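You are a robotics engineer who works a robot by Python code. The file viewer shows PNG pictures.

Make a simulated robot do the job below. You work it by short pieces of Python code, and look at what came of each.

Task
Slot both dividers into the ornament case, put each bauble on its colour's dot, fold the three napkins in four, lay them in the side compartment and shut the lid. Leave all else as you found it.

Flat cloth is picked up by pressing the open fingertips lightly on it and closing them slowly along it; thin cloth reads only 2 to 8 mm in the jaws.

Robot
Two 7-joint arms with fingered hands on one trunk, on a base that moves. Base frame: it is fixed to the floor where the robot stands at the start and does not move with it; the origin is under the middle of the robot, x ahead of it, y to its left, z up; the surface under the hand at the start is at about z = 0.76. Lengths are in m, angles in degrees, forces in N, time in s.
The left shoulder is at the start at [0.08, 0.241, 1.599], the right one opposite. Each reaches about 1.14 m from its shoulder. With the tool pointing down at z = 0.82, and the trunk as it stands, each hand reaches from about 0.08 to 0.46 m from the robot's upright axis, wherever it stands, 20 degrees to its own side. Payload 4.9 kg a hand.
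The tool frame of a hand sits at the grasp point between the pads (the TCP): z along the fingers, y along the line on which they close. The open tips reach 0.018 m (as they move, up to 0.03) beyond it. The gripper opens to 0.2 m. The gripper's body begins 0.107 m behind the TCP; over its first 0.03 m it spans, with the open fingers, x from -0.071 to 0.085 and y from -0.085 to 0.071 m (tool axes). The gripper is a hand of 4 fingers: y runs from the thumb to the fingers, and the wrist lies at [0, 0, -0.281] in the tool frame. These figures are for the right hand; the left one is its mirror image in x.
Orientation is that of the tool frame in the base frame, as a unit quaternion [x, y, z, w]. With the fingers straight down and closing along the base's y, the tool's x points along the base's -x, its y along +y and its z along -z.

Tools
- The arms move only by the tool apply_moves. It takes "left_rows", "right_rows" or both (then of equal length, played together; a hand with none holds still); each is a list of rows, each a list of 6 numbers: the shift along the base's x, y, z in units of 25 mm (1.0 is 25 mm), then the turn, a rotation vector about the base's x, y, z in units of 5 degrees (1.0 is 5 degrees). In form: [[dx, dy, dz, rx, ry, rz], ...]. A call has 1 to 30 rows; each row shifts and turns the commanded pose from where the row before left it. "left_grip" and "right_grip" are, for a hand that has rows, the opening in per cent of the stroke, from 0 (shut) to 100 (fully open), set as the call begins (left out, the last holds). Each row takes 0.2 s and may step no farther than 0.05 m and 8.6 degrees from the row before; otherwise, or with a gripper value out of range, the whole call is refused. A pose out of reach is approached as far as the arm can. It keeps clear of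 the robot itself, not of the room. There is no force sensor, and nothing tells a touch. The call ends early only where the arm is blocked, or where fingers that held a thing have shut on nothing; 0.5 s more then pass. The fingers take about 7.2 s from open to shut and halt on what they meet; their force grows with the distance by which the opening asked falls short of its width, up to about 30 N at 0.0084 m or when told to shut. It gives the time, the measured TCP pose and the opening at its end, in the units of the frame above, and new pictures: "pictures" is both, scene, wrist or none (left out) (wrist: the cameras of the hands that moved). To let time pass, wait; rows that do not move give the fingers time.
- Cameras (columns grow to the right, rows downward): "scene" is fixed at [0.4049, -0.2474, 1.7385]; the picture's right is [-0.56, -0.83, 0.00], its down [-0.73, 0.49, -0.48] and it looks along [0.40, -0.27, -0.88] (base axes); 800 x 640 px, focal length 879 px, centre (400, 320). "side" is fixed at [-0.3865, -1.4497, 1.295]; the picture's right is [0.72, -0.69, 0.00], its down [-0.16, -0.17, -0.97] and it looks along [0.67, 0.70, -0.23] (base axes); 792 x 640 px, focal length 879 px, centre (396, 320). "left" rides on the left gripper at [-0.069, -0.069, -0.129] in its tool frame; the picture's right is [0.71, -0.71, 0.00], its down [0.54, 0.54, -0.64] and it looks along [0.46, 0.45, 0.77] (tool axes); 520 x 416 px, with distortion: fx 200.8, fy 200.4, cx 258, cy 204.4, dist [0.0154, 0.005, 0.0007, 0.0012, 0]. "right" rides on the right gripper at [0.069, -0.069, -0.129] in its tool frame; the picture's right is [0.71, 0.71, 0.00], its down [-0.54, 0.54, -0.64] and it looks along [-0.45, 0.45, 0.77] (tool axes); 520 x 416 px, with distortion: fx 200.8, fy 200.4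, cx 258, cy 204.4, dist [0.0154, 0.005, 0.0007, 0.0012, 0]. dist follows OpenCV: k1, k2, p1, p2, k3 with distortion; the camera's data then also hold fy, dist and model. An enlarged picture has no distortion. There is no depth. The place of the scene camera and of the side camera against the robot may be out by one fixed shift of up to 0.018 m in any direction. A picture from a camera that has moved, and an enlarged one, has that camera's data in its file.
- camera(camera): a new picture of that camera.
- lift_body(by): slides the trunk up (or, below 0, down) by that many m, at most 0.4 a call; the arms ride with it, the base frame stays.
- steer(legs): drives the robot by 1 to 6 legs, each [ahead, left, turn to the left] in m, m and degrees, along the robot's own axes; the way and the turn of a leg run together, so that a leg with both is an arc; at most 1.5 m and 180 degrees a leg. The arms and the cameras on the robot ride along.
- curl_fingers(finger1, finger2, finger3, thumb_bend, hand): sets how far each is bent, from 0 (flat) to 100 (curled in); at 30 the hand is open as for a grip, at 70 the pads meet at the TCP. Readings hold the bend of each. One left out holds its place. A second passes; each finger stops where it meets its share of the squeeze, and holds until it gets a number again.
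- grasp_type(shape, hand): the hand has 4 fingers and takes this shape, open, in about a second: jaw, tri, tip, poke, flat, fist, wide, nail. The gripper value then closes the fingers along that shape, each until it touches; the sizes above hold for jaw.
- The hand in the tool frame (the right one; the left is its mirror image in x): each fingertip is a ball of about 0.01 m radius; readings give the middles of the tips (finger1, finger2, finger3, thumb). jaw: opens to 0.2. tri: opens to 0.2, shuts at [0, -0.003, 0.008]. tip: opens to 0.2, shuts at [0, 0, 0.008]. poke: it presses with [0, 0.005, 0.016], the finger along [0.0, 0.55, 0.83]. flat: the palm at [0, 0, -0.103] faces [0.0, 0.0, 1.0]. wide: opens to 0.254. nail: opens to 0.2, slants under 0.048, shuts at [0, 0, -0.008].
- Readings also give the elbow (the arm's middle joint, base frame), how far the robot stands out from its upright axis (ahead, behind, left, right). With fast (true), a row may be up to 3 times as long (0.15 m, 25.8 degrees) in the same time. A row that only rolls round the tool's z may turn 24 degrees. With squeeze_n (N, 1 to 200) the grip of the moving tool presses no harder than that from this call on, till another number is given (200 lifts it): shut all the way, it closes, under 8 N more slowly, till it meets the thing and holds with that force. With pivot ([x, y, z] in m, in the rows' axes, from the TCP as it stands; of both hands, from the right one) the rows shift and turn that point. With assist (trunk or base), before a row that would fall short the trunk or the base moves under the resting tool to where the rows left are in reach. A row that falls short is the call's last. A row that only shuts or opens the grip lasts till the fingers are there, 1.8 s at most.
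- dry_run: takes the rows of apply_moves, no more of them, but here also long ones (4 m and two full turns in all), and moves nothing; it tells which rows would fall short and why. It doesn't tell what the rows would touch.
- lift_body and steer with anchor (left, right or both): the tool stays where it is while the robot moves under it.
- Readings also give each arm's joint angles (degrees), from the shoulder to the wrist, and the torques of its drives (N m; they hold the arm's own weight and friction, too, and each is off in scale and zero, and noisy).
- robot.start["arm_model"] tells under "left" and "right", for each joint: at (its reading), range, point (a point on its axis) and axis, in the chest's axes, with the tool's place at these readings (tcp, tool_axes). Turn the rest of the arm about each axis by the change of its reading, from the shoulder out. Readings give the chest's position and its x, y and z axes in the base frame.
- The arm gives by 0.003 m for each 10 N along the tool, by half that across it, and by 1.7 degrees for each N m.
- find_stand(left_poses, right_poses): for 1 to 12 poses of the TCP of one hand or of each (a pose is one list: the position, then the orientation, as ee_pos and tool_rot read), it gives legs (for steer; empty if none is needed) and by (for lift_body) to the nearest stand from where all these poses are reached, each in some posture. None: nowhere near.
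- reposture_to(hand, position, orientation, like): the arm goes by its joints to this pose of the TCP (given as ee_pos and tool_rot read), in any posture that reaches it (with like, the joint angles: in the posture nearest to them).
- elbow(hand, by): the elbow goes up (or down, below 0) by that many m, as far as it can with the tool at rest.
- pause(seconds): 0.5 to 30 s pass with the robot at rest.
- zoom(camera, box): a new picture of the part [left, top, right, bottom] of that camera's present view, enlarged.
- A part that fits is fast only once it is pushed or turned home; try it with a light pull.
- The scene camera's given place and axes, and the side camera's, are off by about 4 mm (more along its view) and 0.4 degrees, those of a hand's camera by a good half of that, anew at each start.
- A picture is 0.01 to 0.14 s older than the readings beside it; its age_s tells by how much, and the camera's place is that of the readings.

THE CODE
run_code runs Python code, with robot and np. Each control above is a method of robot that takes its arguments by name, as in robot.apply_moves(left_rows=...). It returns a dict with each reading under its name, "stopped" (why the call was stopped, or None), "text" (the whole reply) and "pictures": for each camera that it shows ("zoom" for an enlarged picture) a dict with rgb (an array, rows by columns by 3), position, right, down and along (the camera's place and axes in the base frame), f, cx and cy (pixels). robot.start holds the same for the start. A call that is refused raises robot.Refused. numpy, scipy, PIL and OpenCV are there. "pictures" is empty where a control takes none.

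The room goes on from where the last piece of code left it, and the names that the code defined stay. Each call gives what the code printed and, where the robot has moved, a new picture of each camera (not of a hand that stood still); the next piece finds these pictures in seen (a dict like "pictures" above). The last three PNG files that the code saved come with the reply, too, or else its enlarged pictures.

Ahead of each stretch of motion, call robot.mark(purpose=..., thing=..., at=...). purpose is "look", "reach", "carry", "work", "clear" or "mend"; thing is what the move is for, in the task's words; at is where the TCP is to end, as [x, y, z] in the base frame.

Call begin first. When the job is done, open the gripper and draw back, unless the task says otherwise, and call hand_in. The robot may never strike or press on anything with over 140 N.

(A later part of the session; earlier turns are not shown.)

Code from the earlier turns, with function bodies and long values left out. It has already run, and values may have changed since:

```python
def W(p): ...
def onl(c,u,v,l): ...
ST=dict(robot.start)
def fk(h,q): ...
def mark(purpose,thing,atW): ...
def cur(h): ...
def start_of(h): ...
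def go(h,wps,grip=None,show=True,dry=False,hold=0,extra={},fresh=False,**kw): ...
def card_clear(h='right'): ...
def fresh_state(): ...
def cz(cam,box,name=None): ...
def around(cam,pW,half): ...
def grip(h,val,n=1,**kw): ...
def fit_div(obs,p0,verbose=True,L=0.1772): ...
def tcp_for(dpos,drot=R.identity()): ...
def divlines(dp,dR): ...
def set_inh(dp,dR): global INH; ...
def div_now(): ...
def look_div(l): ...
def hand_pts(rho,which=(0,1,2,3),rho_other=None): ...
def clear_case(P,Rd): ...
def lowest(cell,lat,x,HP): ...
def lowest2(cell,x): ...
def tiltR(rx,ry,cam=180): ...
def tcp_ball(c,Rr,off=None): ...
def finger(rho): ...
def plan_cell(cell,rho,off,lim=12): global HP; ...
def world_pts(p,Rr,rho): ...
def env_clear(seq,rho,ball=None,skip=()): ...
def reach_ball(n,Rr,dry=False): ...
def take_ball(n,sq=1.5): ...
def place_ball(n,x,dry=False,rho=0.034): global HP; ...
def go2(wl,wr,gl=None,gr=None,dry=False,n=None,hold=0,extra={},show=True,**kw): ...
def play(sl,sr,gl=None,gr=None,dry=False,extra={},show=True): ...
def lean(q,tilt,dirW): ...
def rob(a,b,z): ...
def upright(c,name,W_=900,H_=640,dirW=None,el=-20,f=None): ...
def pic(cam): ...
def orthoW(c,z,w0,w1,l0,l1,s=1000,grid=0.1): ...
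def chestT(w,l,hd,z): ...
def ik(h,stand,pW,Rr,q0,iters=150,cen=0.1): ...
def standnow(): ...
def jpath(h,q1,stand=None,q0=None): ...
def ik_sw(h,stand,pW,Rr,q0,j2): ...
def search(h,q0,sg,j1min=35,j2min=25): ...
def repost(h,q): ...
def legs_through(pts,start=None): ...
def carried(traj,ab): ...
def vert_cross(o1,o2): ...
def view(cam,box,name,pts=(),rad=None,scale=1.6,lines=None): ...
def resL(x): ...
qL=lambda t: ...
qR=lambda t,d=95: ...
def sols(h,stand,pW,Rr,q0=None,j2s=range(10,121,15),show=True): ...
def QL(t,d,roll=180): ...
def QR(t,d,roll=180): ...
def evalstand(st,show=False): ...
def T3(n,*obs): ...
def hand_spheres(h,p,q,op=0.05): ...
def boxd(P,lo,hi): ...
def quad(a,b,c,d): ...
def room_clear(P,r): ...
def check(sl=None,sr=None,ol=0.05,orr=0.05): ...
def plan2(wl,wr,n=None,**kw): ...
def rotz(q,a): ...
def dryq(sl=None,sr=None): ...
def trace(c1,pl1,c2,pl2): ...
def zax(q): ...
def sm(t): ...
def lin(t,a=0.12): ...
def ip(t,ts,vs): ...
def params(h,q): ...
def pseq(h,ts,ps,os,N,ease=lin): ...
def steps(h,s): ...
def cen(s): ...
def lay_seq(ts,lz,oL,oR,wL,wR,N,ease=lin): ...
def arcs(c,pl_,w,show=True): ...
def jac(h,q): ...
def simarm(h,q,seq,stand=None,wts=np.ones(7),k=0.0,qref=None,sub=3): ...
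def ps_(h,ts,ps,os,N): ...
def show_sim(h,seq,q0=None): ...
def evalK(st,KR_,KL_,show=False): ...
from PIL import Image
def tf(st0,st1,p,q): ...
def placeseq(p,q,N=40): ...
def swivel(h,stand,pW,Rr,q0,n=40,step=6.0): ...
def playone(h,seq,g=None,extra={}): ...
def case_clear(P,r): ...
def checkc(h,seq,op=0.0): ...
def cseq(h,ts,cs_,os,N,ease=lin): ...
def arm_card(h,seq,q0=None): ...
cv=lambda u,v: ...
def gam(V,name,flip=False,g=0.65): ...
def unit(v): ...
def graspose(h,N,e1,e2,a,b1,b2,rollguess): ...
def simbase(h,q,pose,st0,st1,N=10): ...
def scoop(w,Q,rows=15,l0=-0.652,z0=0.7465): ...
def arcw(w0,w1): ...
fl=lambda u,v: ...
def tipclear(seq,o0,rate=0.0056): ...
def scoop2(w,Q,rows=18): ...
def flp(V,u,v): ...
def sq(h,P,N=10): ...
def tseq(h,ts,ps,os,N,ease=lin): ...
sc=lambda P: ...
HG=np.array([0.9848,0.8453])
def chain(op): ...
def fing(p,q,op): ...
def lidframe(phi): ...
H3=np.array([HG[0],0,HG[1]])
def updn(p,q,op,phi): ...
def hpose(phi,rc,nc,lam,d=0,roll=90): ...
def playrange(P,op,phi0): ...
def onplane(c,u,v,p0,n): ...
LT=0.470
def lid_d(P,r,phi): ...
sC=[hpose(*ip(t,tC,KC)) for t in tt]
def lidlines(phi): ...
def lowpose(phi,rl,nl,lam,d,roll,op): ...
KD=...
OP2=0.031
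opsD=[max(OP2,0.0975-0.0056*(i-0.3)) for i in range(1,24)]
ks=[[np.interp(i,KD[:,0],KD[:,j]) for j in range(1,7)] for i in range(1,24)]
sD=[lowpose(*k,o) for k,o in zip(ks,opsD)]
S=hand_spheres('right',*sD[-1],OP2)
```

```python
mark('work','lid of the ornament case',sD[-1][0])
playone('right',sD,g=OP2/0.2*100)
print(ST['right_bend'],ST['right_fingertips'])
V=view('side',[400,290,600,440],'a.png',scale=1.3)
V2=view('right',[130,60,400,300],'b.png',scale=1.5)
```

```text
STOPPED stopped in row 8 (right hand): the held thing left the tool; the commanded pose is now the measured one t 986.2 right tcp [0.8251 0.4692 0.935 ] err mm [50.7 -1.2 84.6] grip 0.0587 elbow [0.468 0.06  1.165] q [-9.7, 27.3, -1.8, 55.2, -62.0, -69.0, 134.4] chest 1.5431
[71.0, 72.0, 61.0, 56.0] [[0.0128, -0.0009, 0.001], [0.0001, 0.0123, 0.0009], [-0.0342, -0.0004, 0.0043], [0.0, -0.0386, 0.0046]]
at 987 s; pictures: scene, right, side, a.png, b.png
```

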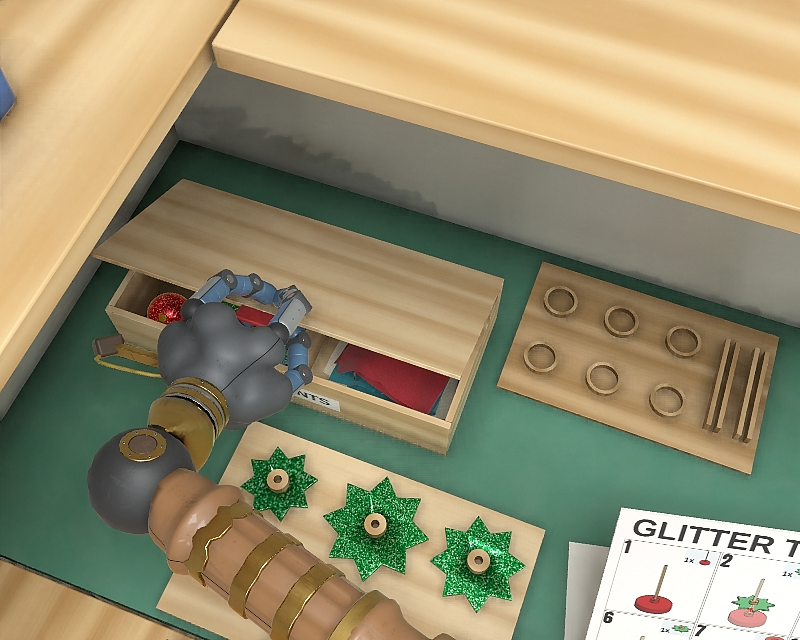

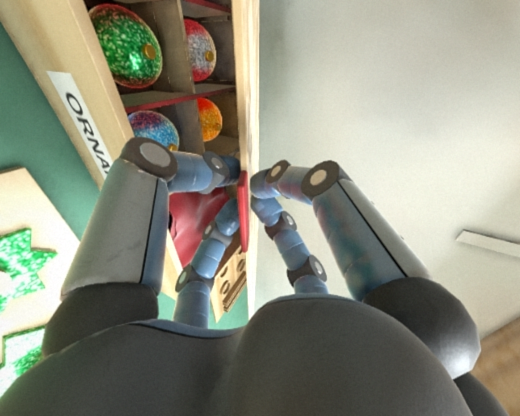

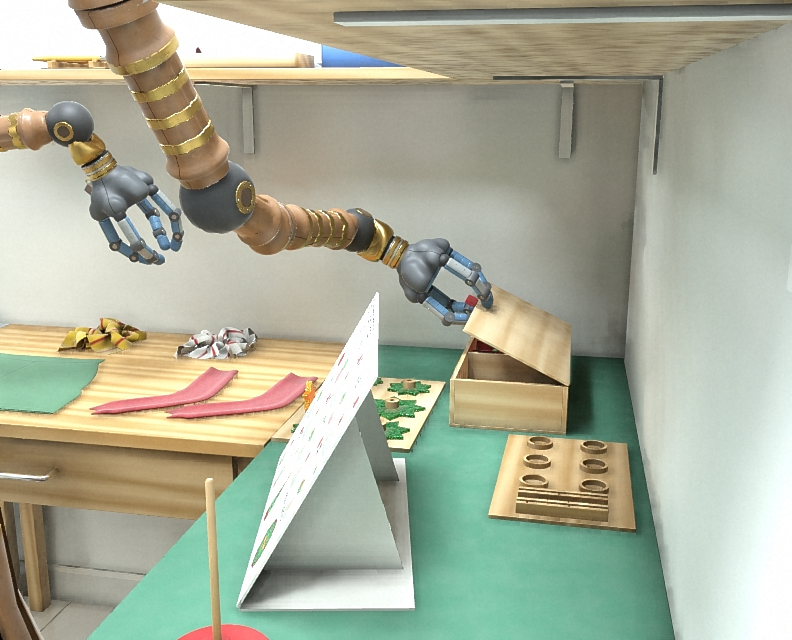

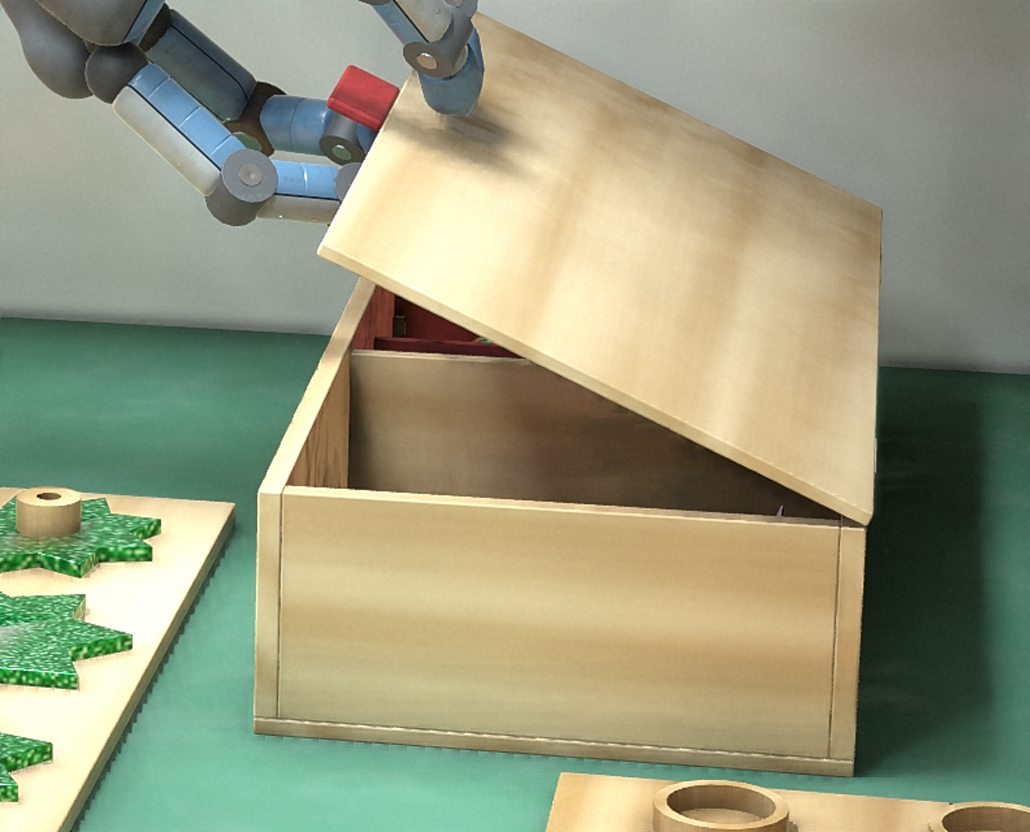

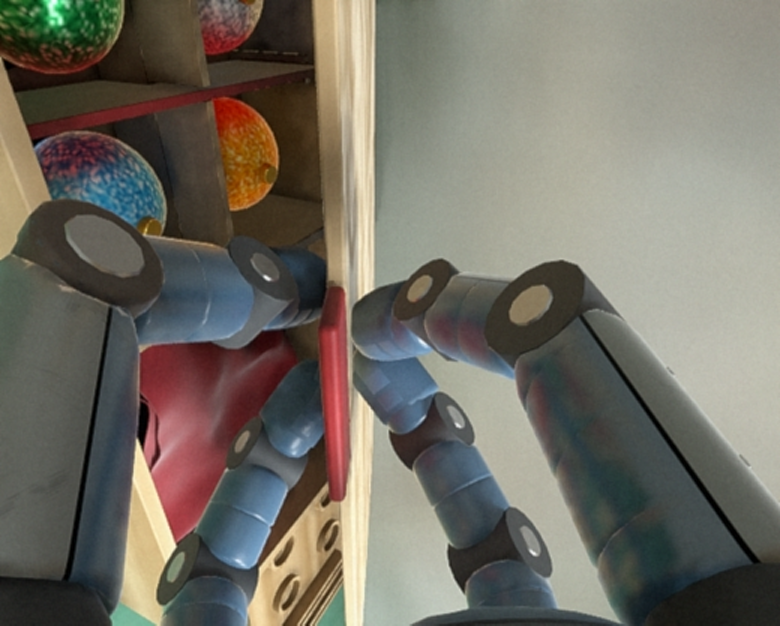

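```python
r=robot.camera(camera='right');print({k:r[k] for k in r if k.startswith('right_') and ('tip' in k or 'bend' in k or 'grip' in k or 'ee' in k)},r.get('time'))
print(r['text'][:1200])
p,q=cur('right');print(p,params('right',q))
c_=onl(V,318,254,0.259);phi=np.degrees(np.arctan2(c_[2]-HG[1],HG[0]-c_[0]));print('lid corner',c_,'phi',phi)
er,en=lidframe(phi)
for t in ST['right_fingertips']:
    X=p+W(q.apply(t));print(round((X-H3)@er,4),round(X[1]-LT,4),round((X-H3)@en,4))
print('case corners',onl(V,258,490,0.259).round(4),onl(V,866,527,0.259).round(4))
```

```text
{} None
taken
[0.8251 0.4692 0.935 ] (np.float64(62.02732542548219), np.float64(4.020655666195788), np.float64(88.3885233274755))
lid corner [0.8068 0.259  0.9259] phi 24.3782079723159
0.1816 0.009 0.0241
0.1805 -0.0093 0.0245
0.1783 -0.0245 -0.0089
0.1814 0.0266 -0.0118
case corners [0.7888 0.259  0.8453] [0.9841 0.259  0.8456]
at 987 s; pictures: none, as the robot has not moved
```

```python
TP=np.array(ST['right_fingertips'])
def f3pose(phi,rl,nl,dl,lam,d,roll):
    er,en=lidframe(phi);q=QR(lam,d,roll);return H3+rl*er+nl*en+[0,LT+dl,0]-W(q.apply(TP[2])),q
def tipinfo(P,phi):
    er,en=lidframe(phi);X=P[0]+np.array([W(P[1].apply(t)) for t in TP]);return np.c_[(X-H3)@er,X[:,1]-LT,(X-H3)@en].round(3).tolist(),round(min(case_clear(X,np.full(4,0.0105))[k] for k in('front','part')),4)
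KE=np.array([(0,24.4,0.1783,-0.009,-0.0245,62,4,88.4),(4,16.5,0.191,-0.0095,-0.023,61,7,88.5),(7,10.5,0.204,-0.0095,-0.022,60,9,89),(9,6.5,0.209,-0.0095,-0.022,60,10,89.5),(12,1.5,0.2095,-0.0095,-0.022,60,10,90),(14,0,0.2095,-0.0135,-0.022,60,10,90)])
ks=[[np.interp(i,KE[:,0],KE[:,j]) for j in range(1,8)] for i in range(1,15)]
sE=[f3pose(*k) for k in ks]
for k,P in list(zip(ks,sE))[1::2]: print(round(k[0],1),tipinfo(P,k[0]))
print(steps('right',sE));ok=dryq(sr=sE)
if ok:
    playone('right',sE[:8])
    print(ST['right_bend'],ST['right_fingertips'])
    V=view('side',[400,290,600,440],'a.png',scale=1.3)
    V2=view('right',[130,60,400,300],'b.png',scale=1.5)
```

```text
20.4 ([[0.186, 0.01, 0.024], [0.185, -0.008, 0.024], [0.185, -0.024, -0.009], [0.189, 0.027, -0.012]], np.float64(0.0447))
16.5 ([[0.191, 0.011, 0.023], [0.189, -0.007, 0.024], [0.191, -0.023, -0.01], [0.197, 0.028, -0.013]], np.float64(0.034))
12.5 ([[0.198, 0.012, 0.022], [0.195, -0.006, 0.023], [0.2, -0.022, -0.009], [0.207, 0.028, -0.013]], np.float64(0.0238))
8.5 ([[0.203, 0.013, 0.022], [0.2, -0.005, 0.022], [0.206, -0.022, -0.01], [0.215, 0.028, -0.013]], np.float64(0.0135))
4.8 ([[0.204, 0.013, 0.021], [0.201, -0.005, 0.022], [0.209, -0.022, -0.009], [0.219, 0.028, -0.013]], np.float64(0.0056))
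1.5 ([[0.203, 0.013, 0.021], [0.199, -0.005, 0.021], [0.21, -0.022, -0.01], [0.219, 0.028, -0.012]], np.float64(0.0034))
0.0 ([[0.202, 0.013, 0.017], [0.199, -0.005, 0.017], [0.21, -0.022, -0.013], [0.22, 0.028, -0.016]], np.float64(0.0032))
(np.float64(0.008), np.float64(0.8))
14 every row is in reach
ok t 989.2 right tcp [0.7827 0.473  0.8903] err mm [-1.1  0.3  0.3] grip 0.0318 elbow [0.453 0.041 1.152] q [-11.5, 24.0, -3.1, 55.1, -60.5, -65.1, 134.5] chest 1.5431
[71.0, 71.0, 63.0, 60.0] [[0.0093, -0.0035, 0.0074], [-0.0027, 0.0078, 0.0071], [-0.0278, -0.0008, 0.0068], [0.0001, -0.031, 0.0073]]
at 989 s; pictures: scene, right, side, a.png, b.png
```

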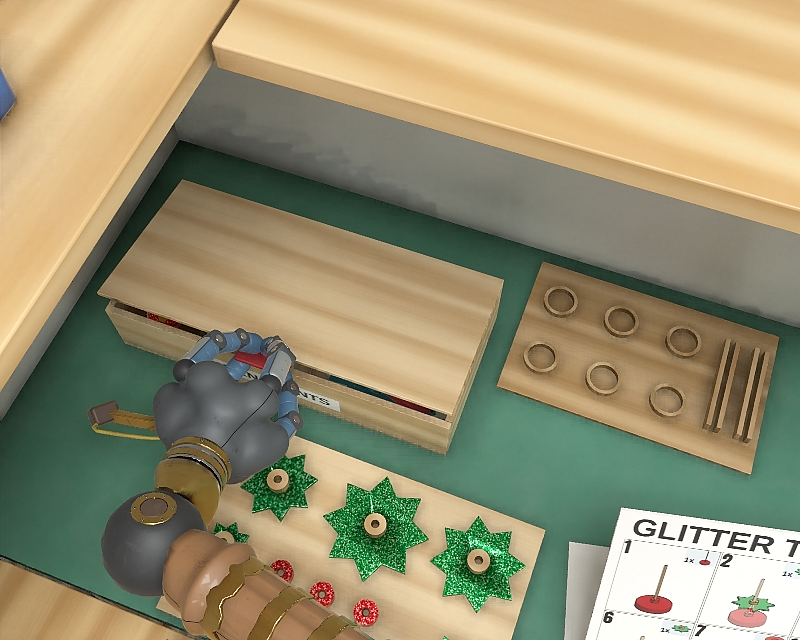

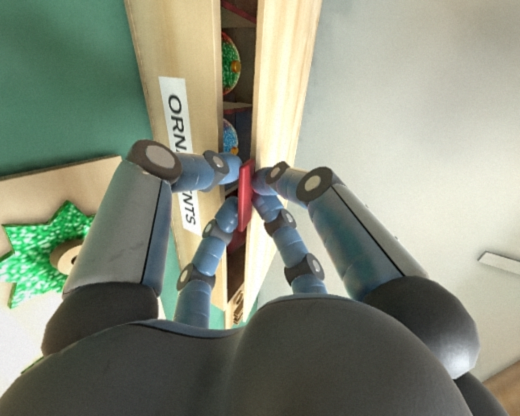

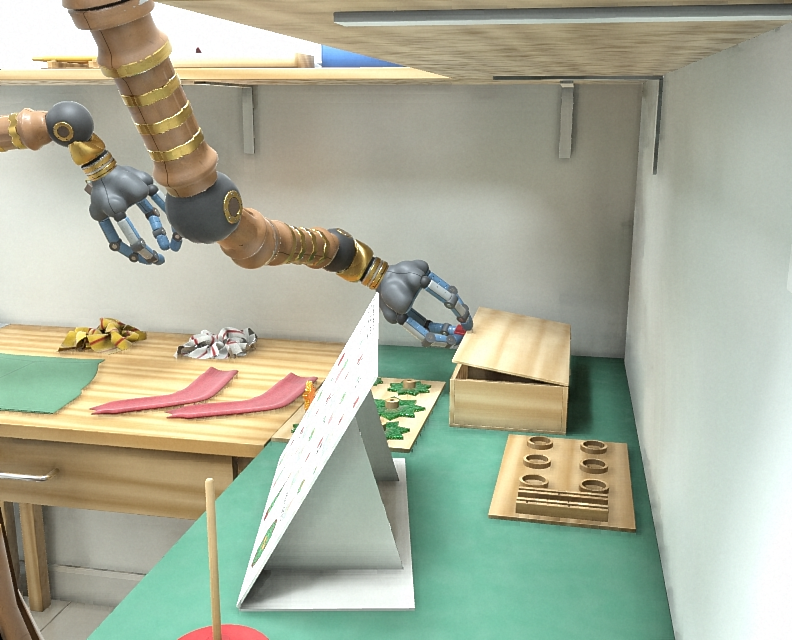

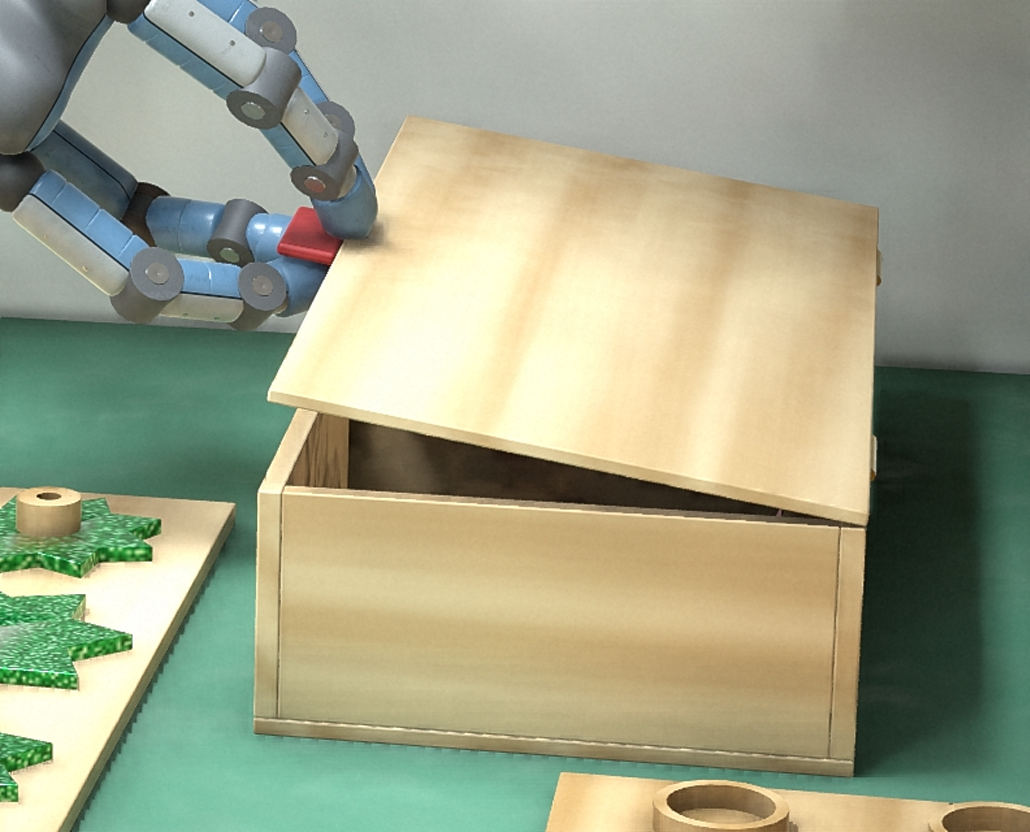

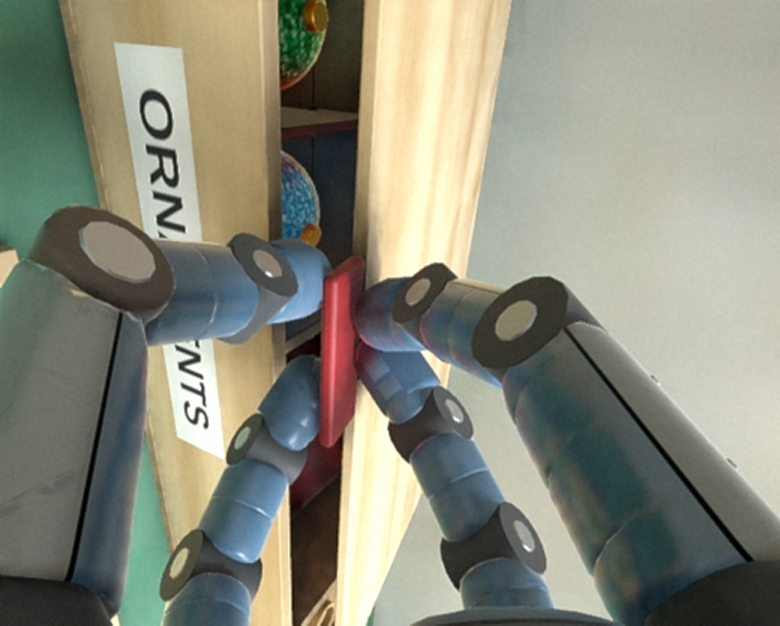

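```python
TP=np.array(ST['right_fingertips'])
c_=onl(V,269,401,0.259);phi=np.degrees(np.arctan2(c_[2]-HG[1],HG[0]-c_[0]));print('lid corner',c_,'phi',phi)
print(tipinfo(cur('right'),phi),params('right',cur('right')[1]))
print('case corners',onl(V,258,490,0.259).round(4),onl(V,866,527,0.259).round(4))
OP3=0.041
print('with op3 here',np.round(updn(*cur('right'),OP3,phi)[1],4).tolist())
KF=np.array([(0,8.6,0.2085,-0.0115,60,9.5,89.3),(2,7.6,0.2088,-0.0113,60,9.5,89.3),(4,5.8,0.2125,-0.0105,60,9,89.5),(7,1.8,0.2135,-0.0102,60,9,90),(9,0,0.2135,-0.0115,60,9,90),(10,0,0.2135,-0.015,60,9,90)])
ks=[[np.interp(i,KF[:,0],KF[:,j]) for j in range(1,7)] for i in range(1,11)]
sF=[lowpose(*k,OP3) for k in ks]
print(cur('right')[0],start_of('right')[0])
for k,P in zip(ks,sF):
    F=fing(*P,OP3);Pf=np.vstack([f[0] for f in F]);rf=np.concatenate([f[1] for f in F]);cc=case_clear(Pf,rf)
    print(round(k[0],1),P[0].round(4),np.round(playrange(P,OP3,k[0]),1),'case',round(min(cc[x] for x in('front','part')),4),np.round(updn(*P,OP3,k[0])[1],3).tolist()[:2])
ok=dryq(sr=sF)
```

```text
lid corner [0.7919 0.259  0.8758] phi 8.98154171524368
([[0.2, 0.013, 0.014], [0.198, -0.003, 0.014], [0.205, -0.016, -0.008], [0.211, 0.024, -0.01]], np.float64(0.0152)) (np.float64(59.92187657936711), np.float64(9.766515931304696), np.float64(89.07995025542989))
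case corners [0.7888 0.259  0.8453] [0.9841 0.259  0.8456]
with op3 here [[0.2105, 0.0239, -0.0104], [0.2035, -0.0186, -0.0099], [0.1951, 0.0269, 0.0299], [0.1882, -0.0157, 0.0303]]
[0.7827 0.473  0.8903] [0.7838 0.4727 0.89  ]
8.1 [0.7805 0.4704 0.8861] [ 7.8 12.2] case 0.0107 [[0.212, 0.021, -0.012], [0.205, -0.021, -0.011]]
7.6 [0.7802 0.4704 0.8844] [ 7.2 11.8] case 0.0093 [[0.212, 0.021, -0.012], [0.205, -0.021, -0.011]]
6.7 [0.7782 0.4704 0.8817] [ 6.5 10.8] case 0.0083 [[0.214, 0.021, -0.011], [0.207, -0.021, -0.011]]
5.8 [0.7762 0.4704 0.879 ] [ 5.5 10. ] case 0.0078 [[0.216, 0.021, -0.011], [0.209, -0.021, -0.01]]
4.5 [0.7756 0.4705 0.8742] [4.2 8.5] case 0.0055 [[0.216, 0.021, -0.011], [0.21, -0.021, -0.01]]
3.1 [0.7752 0.4705 0.8693] [3. 7.] case 0.0044 [[0.217, 0.021, -0.01], [0.21, -0.021, -0.01]]
1.8 [0.7749 0.4706 0.8645] [1.8 5.8] case 0.0045 [[0.217, 0.021, -0.01], [0.21, -0.021, -0.01]]
0.9 [0.775  0.4706 0.8605] [0.8 4.5] case 0.0045 [[0.217, 0.021, -0.011], [0.21, -0.021, -0.011]]
0.0 [0.7751 0.4706 0.8565] [-0.2  3.5] case 0.0043 [[0.21, -0.021, -0.011], [0.217, 0.021, -0.011]]
0.0 [0.7751 0.4706 0.853 ] [-1.2  2.2] case 0.0043 [[0.21, -0.021, -0.015], [0.217, 0.021, -0.015]]
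10 every row is in reach
at 989 s; pictures: scene, side
```

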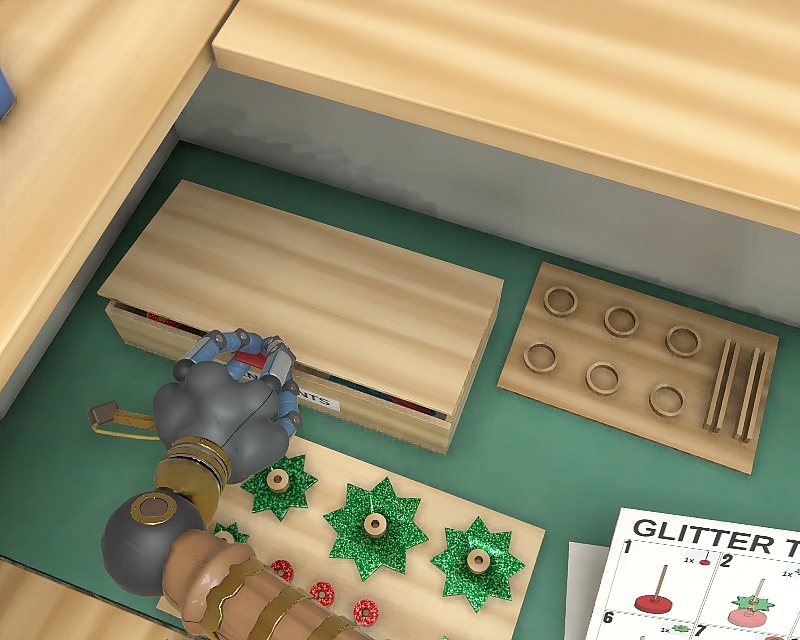

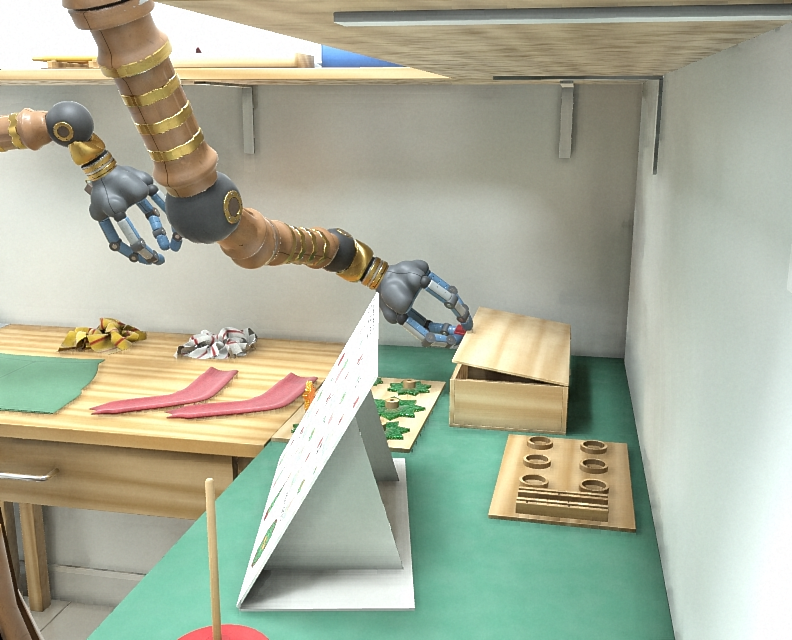

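```python
off=np.array([0.0028,0.0023,0.002])
wts=[1,0.9,0.6,0.3,0.1,0,0,0,0,0]
sF2=[(P[0]+off*w_,P[1]) for P,w_ in zip(sF,wts)]
playone('right',sF2,g=OP3/0.2*100)
print(ST['right_bend'],ST['right_fingertips'])
V=view('side',[400,290,600,440],'a.png',scale=1.3)
V2=view('right',[130,60,400,300],'b.png',scale=1.5)
```

```text
ok t 991.5 right tcp [0.7755 0.4707 0.8534] err mm [0.4 0.1 0.4] grip 0.0403 elbow [0.455 0.058 1.161] q [-12.0, 26.4, -4.1, 45.7, -63.2, -63.4, 141.5] chest 1.5431
[62.0, 62.0, 62.0, 62.0] [[0.0303, 0.0001, 0.0081], [-0.0004, 0.0299, 0.0083], [-0.0308, -0.0003, 0.0073], [0.0002, -0.0304, 0.0083]]
at 992 s; pictures: scene, right, side, a.png, b.png
```

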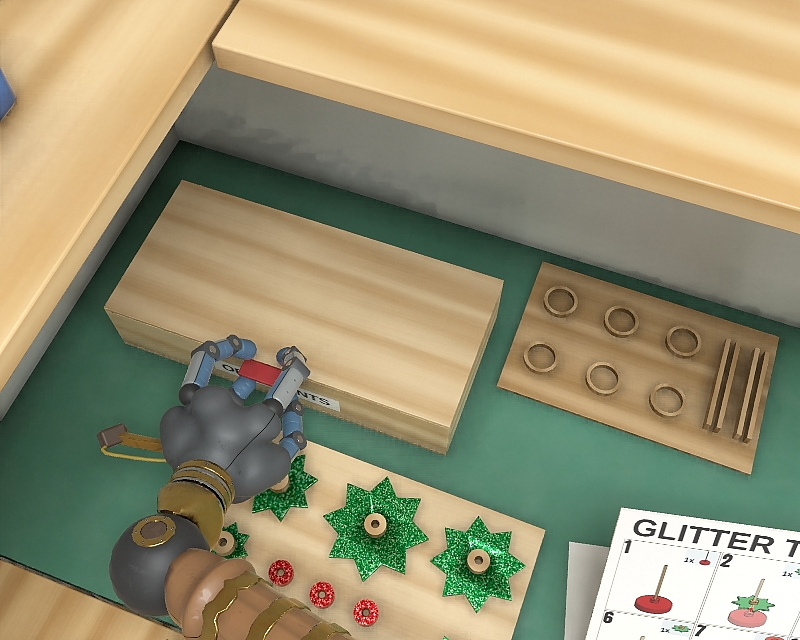

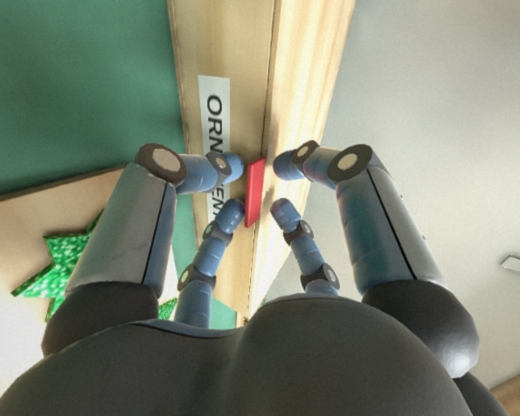

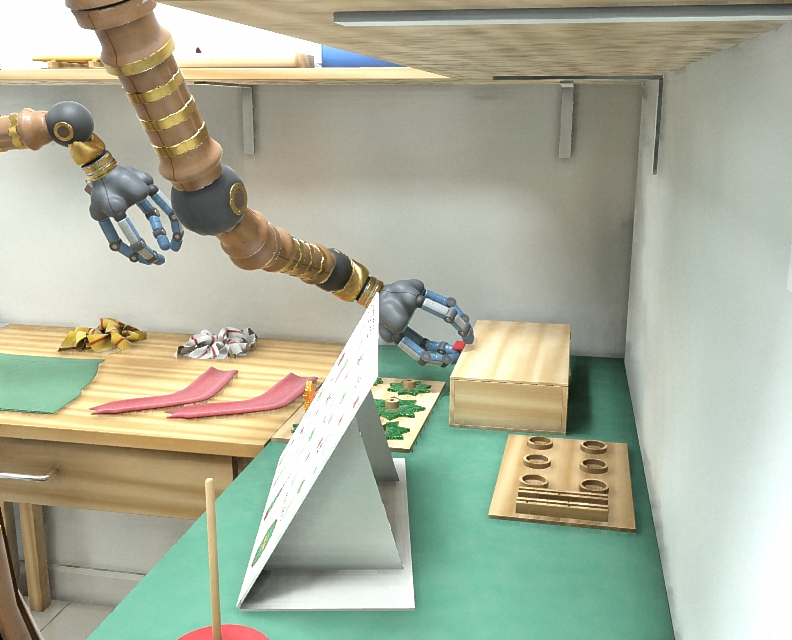

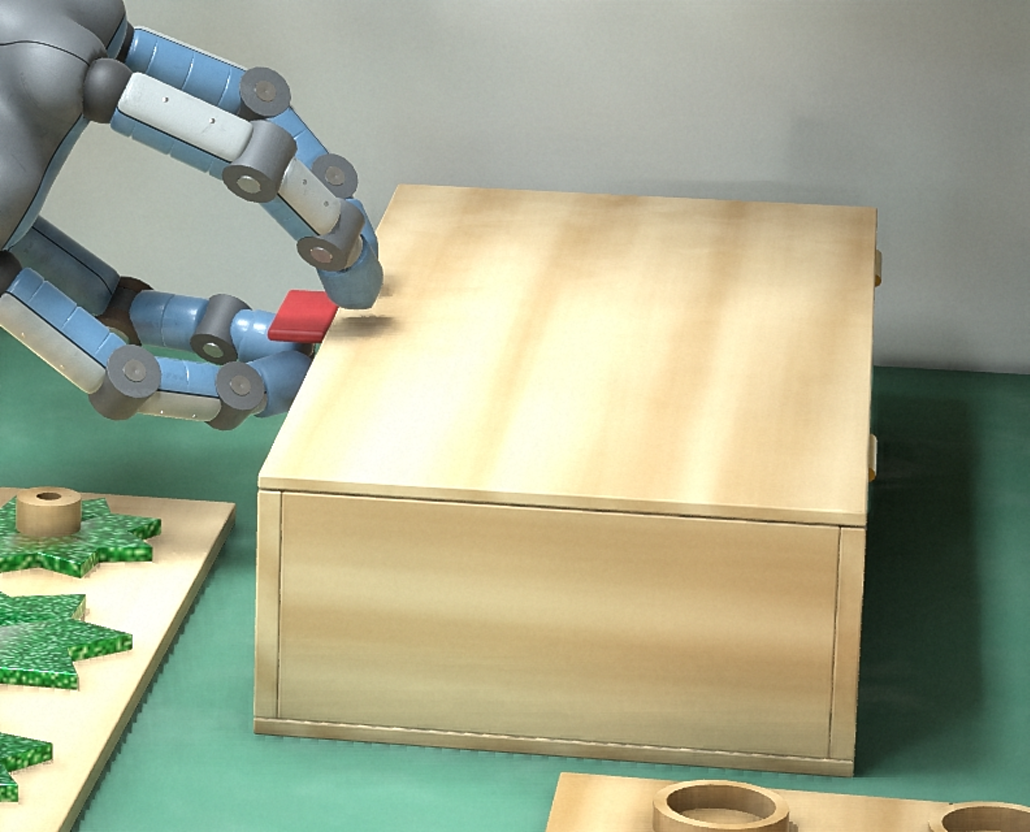

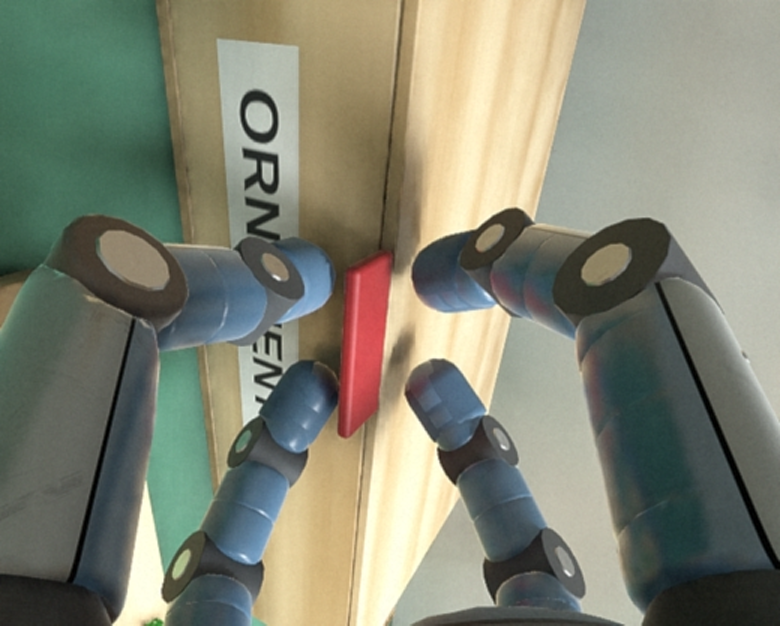

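```python
p0=cur('right')[0]
s=tseq('right',[0,.2,.36,.65,1],[p0+[-0.028,-0.003,0.002],p0+[-0.05,-0.012,0.03],(0.67,0.41,0.97),(0.60,0.34,1.06)],[(60,9,90),(59,11,90),(54,22,90),(48,38,90)],16)
ops=np.minimum(0.12,0.041+0.0056*np.arange(1,17))
print([round(float(min(updn(*P,o,0)[0])),3) for P,o in zip(s,ops)])
print([round(float((lambda S:(S[0][:,2]-S[1]).min())(hand_spheres('right',*P,o))),3) for P,o in zip(s,ops)])
print(steps('right',s));check(sr=s,orr=0.12,ol=0.04);show_sim('right',s);arm_card('right',s);ok=dryq(sr=s)
S=hand_spheres('right',*s[-1],0.12);print('side shelf',round(case_clear(*S)['sideshelf'],3))
```

```text
[0.006, 0.008, 0.013, 0.018, 0.026, 0.037, 0.054, 0.079, 0.107, 0.132, 0.153, 0.173, 0.194, 0.214, 0.23, 0.235]
[0.818, 0.817, 0.816, 0.817, 0.826, 0.84, 0.857, 0.877, 0.899, 0.92, 0.938, 0.956, 0.973, 0.99, 1.003, 1.008]
(np.float64(0.03), np.float64(3.6))
clear: {'Rtable': (0.035, 0)}
right end [-16.  -6.  -5. 123. -33. -81.  85.] elbow [ 0.39 -0.17  1.1 ] min margin [ 91.  60. 142.  24. 101.  34.  30.] J2 range -6.0 27.0
arm-card 0.197 arm-shelf 0.139
16 every row is in reach
side shelf 0.139
at 992 s; pictures: scene, side
```

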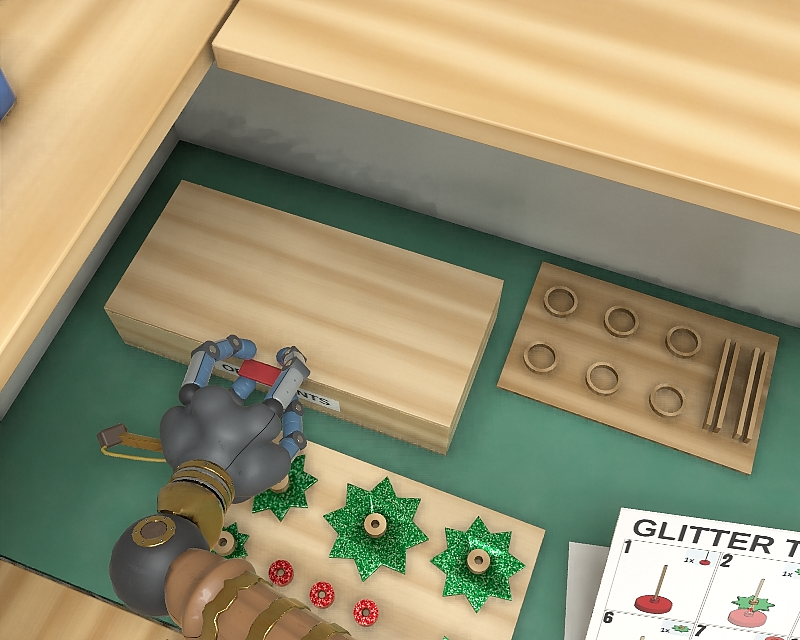

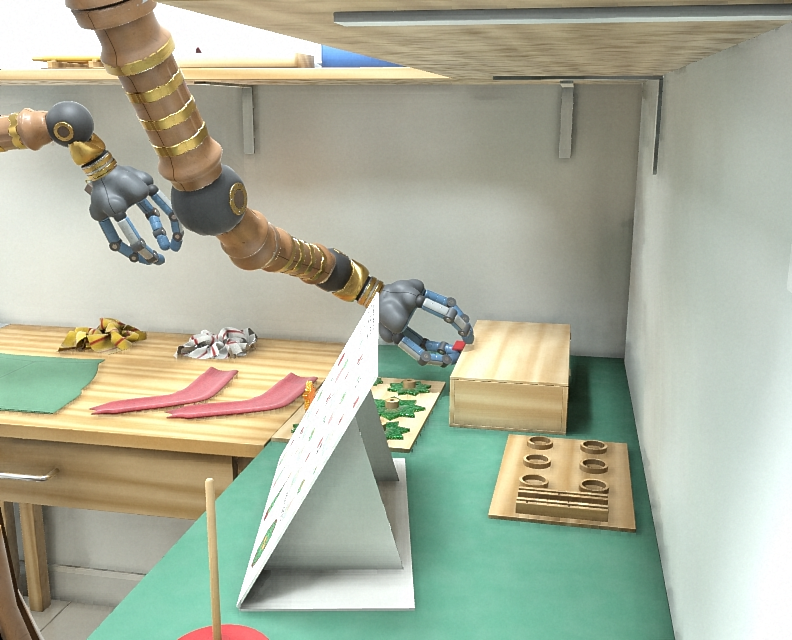

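```python
mark('clear','lid of the ornament case',s[-1][0])
playone('right',s,g=60)
S0=robot.start['pictures']
for cam,nm in(('scene','a.png'),('side','b.png')):
    a=S0[cam]['rgb'];b=pic(cam)['rgb']
    Image.fromarray(np.hstack([a,b])).save(nm)
V=view('side',[435,305,590,440],'c.png',scale=1.2)
```

```text
ok t 995.1 right tcp [0.5994 0.34   1.061 ] err mm [-0.6 -0.   1. ] grip 0.1187 elbow [ 0.393 -0.174  1.094] q [-16.1, -5.7, -4.8, 123.4, -32.9, -81.3, 84.9] chest 1.5431
at 995 s; pictures: scene, right, side, a.png, b.png, c.png
```

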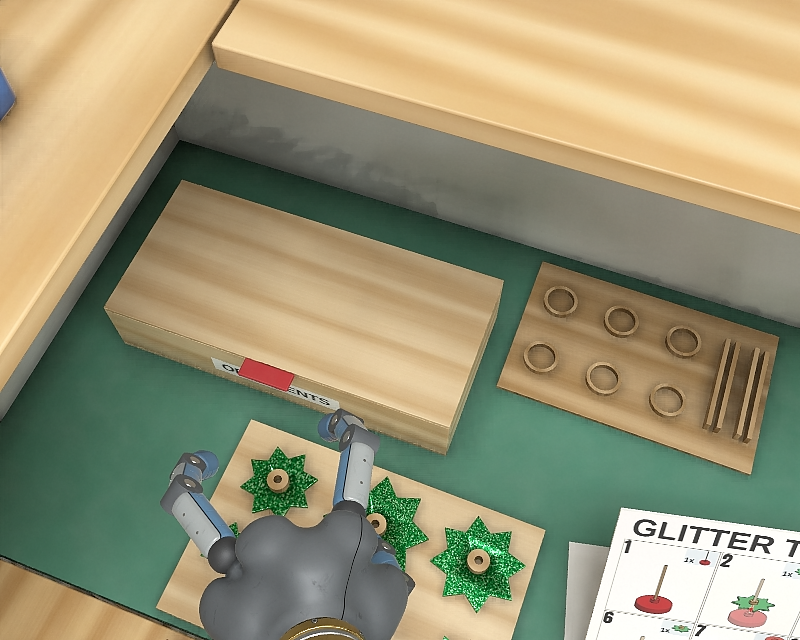

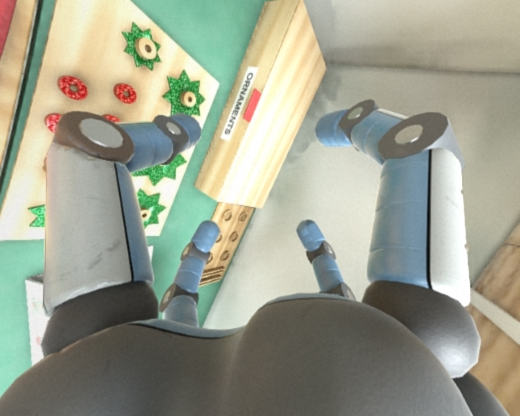

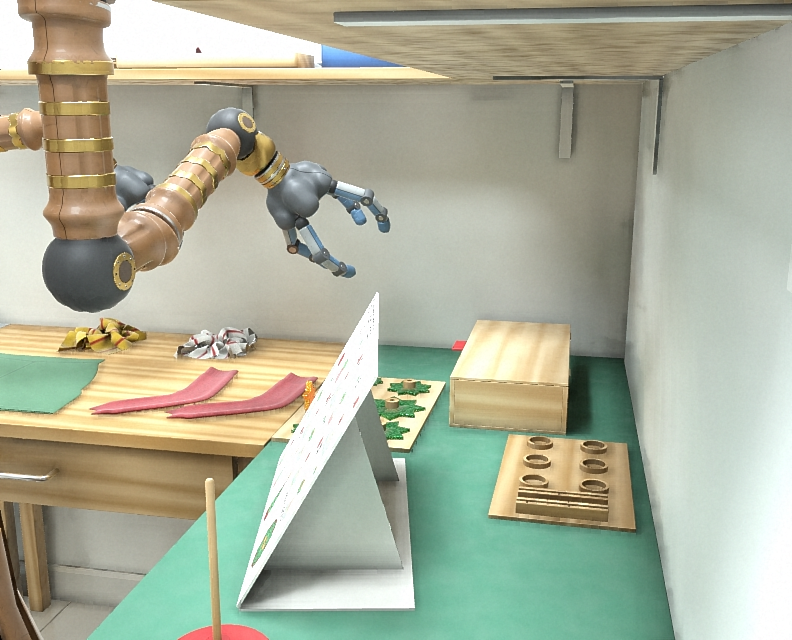

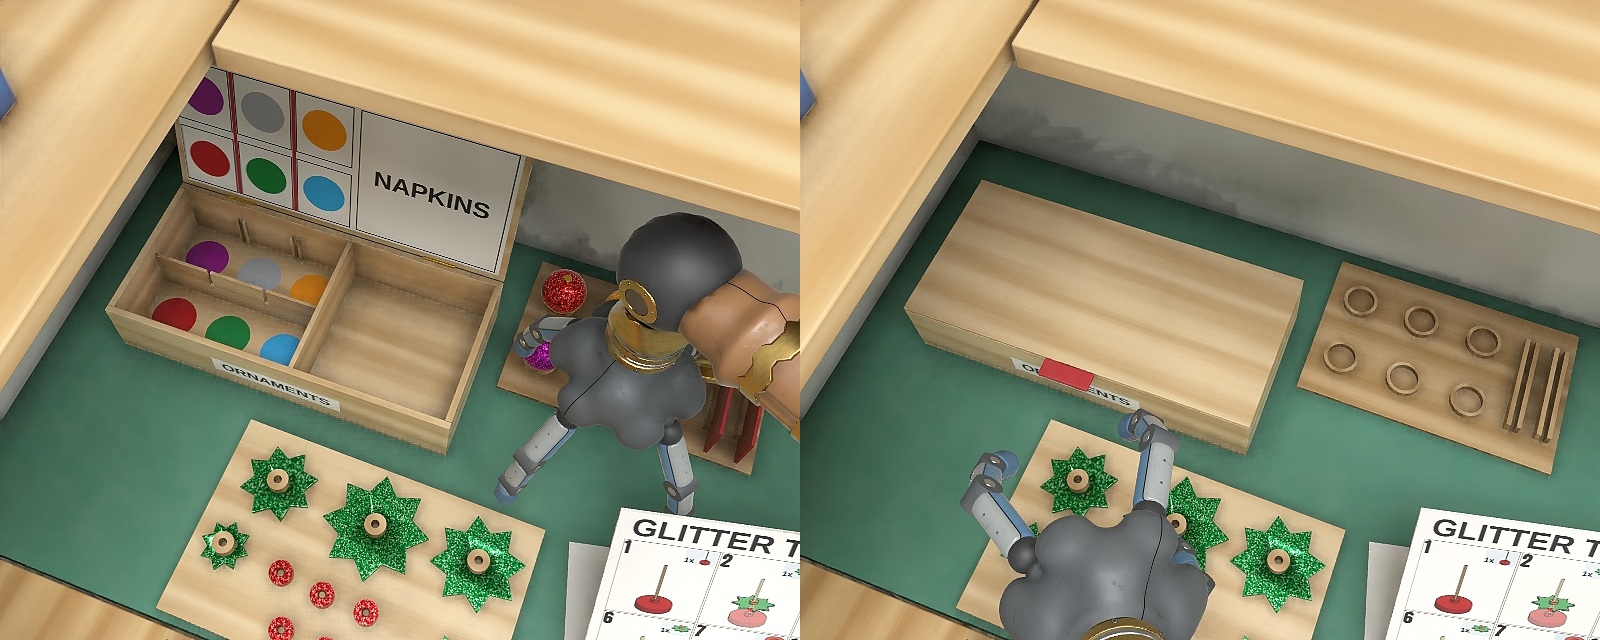

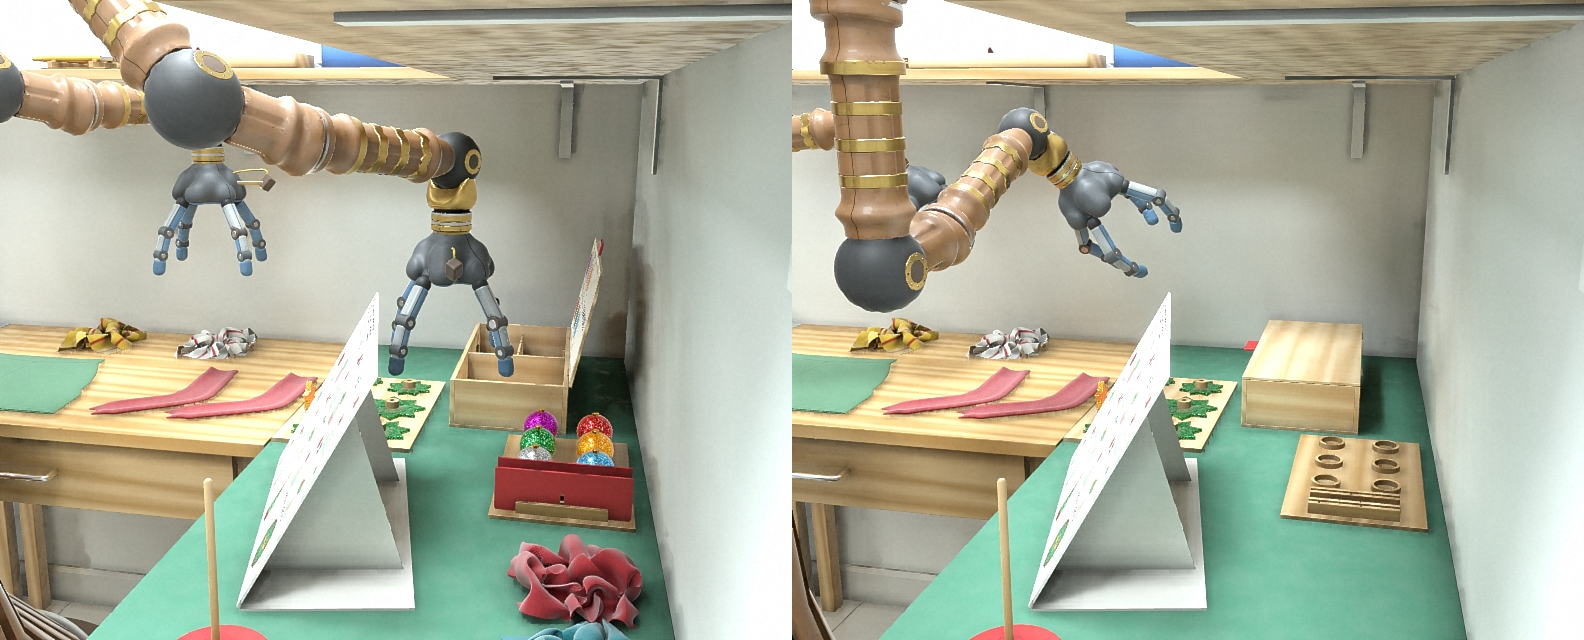

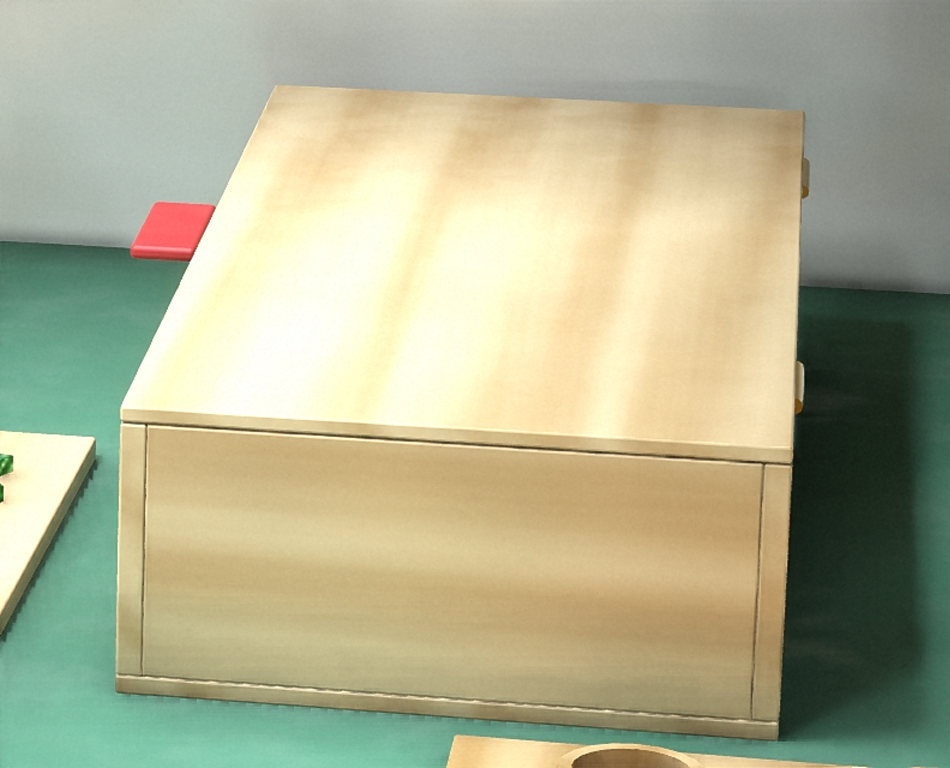

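Request:
hand_in()

```text
Handed in.
```

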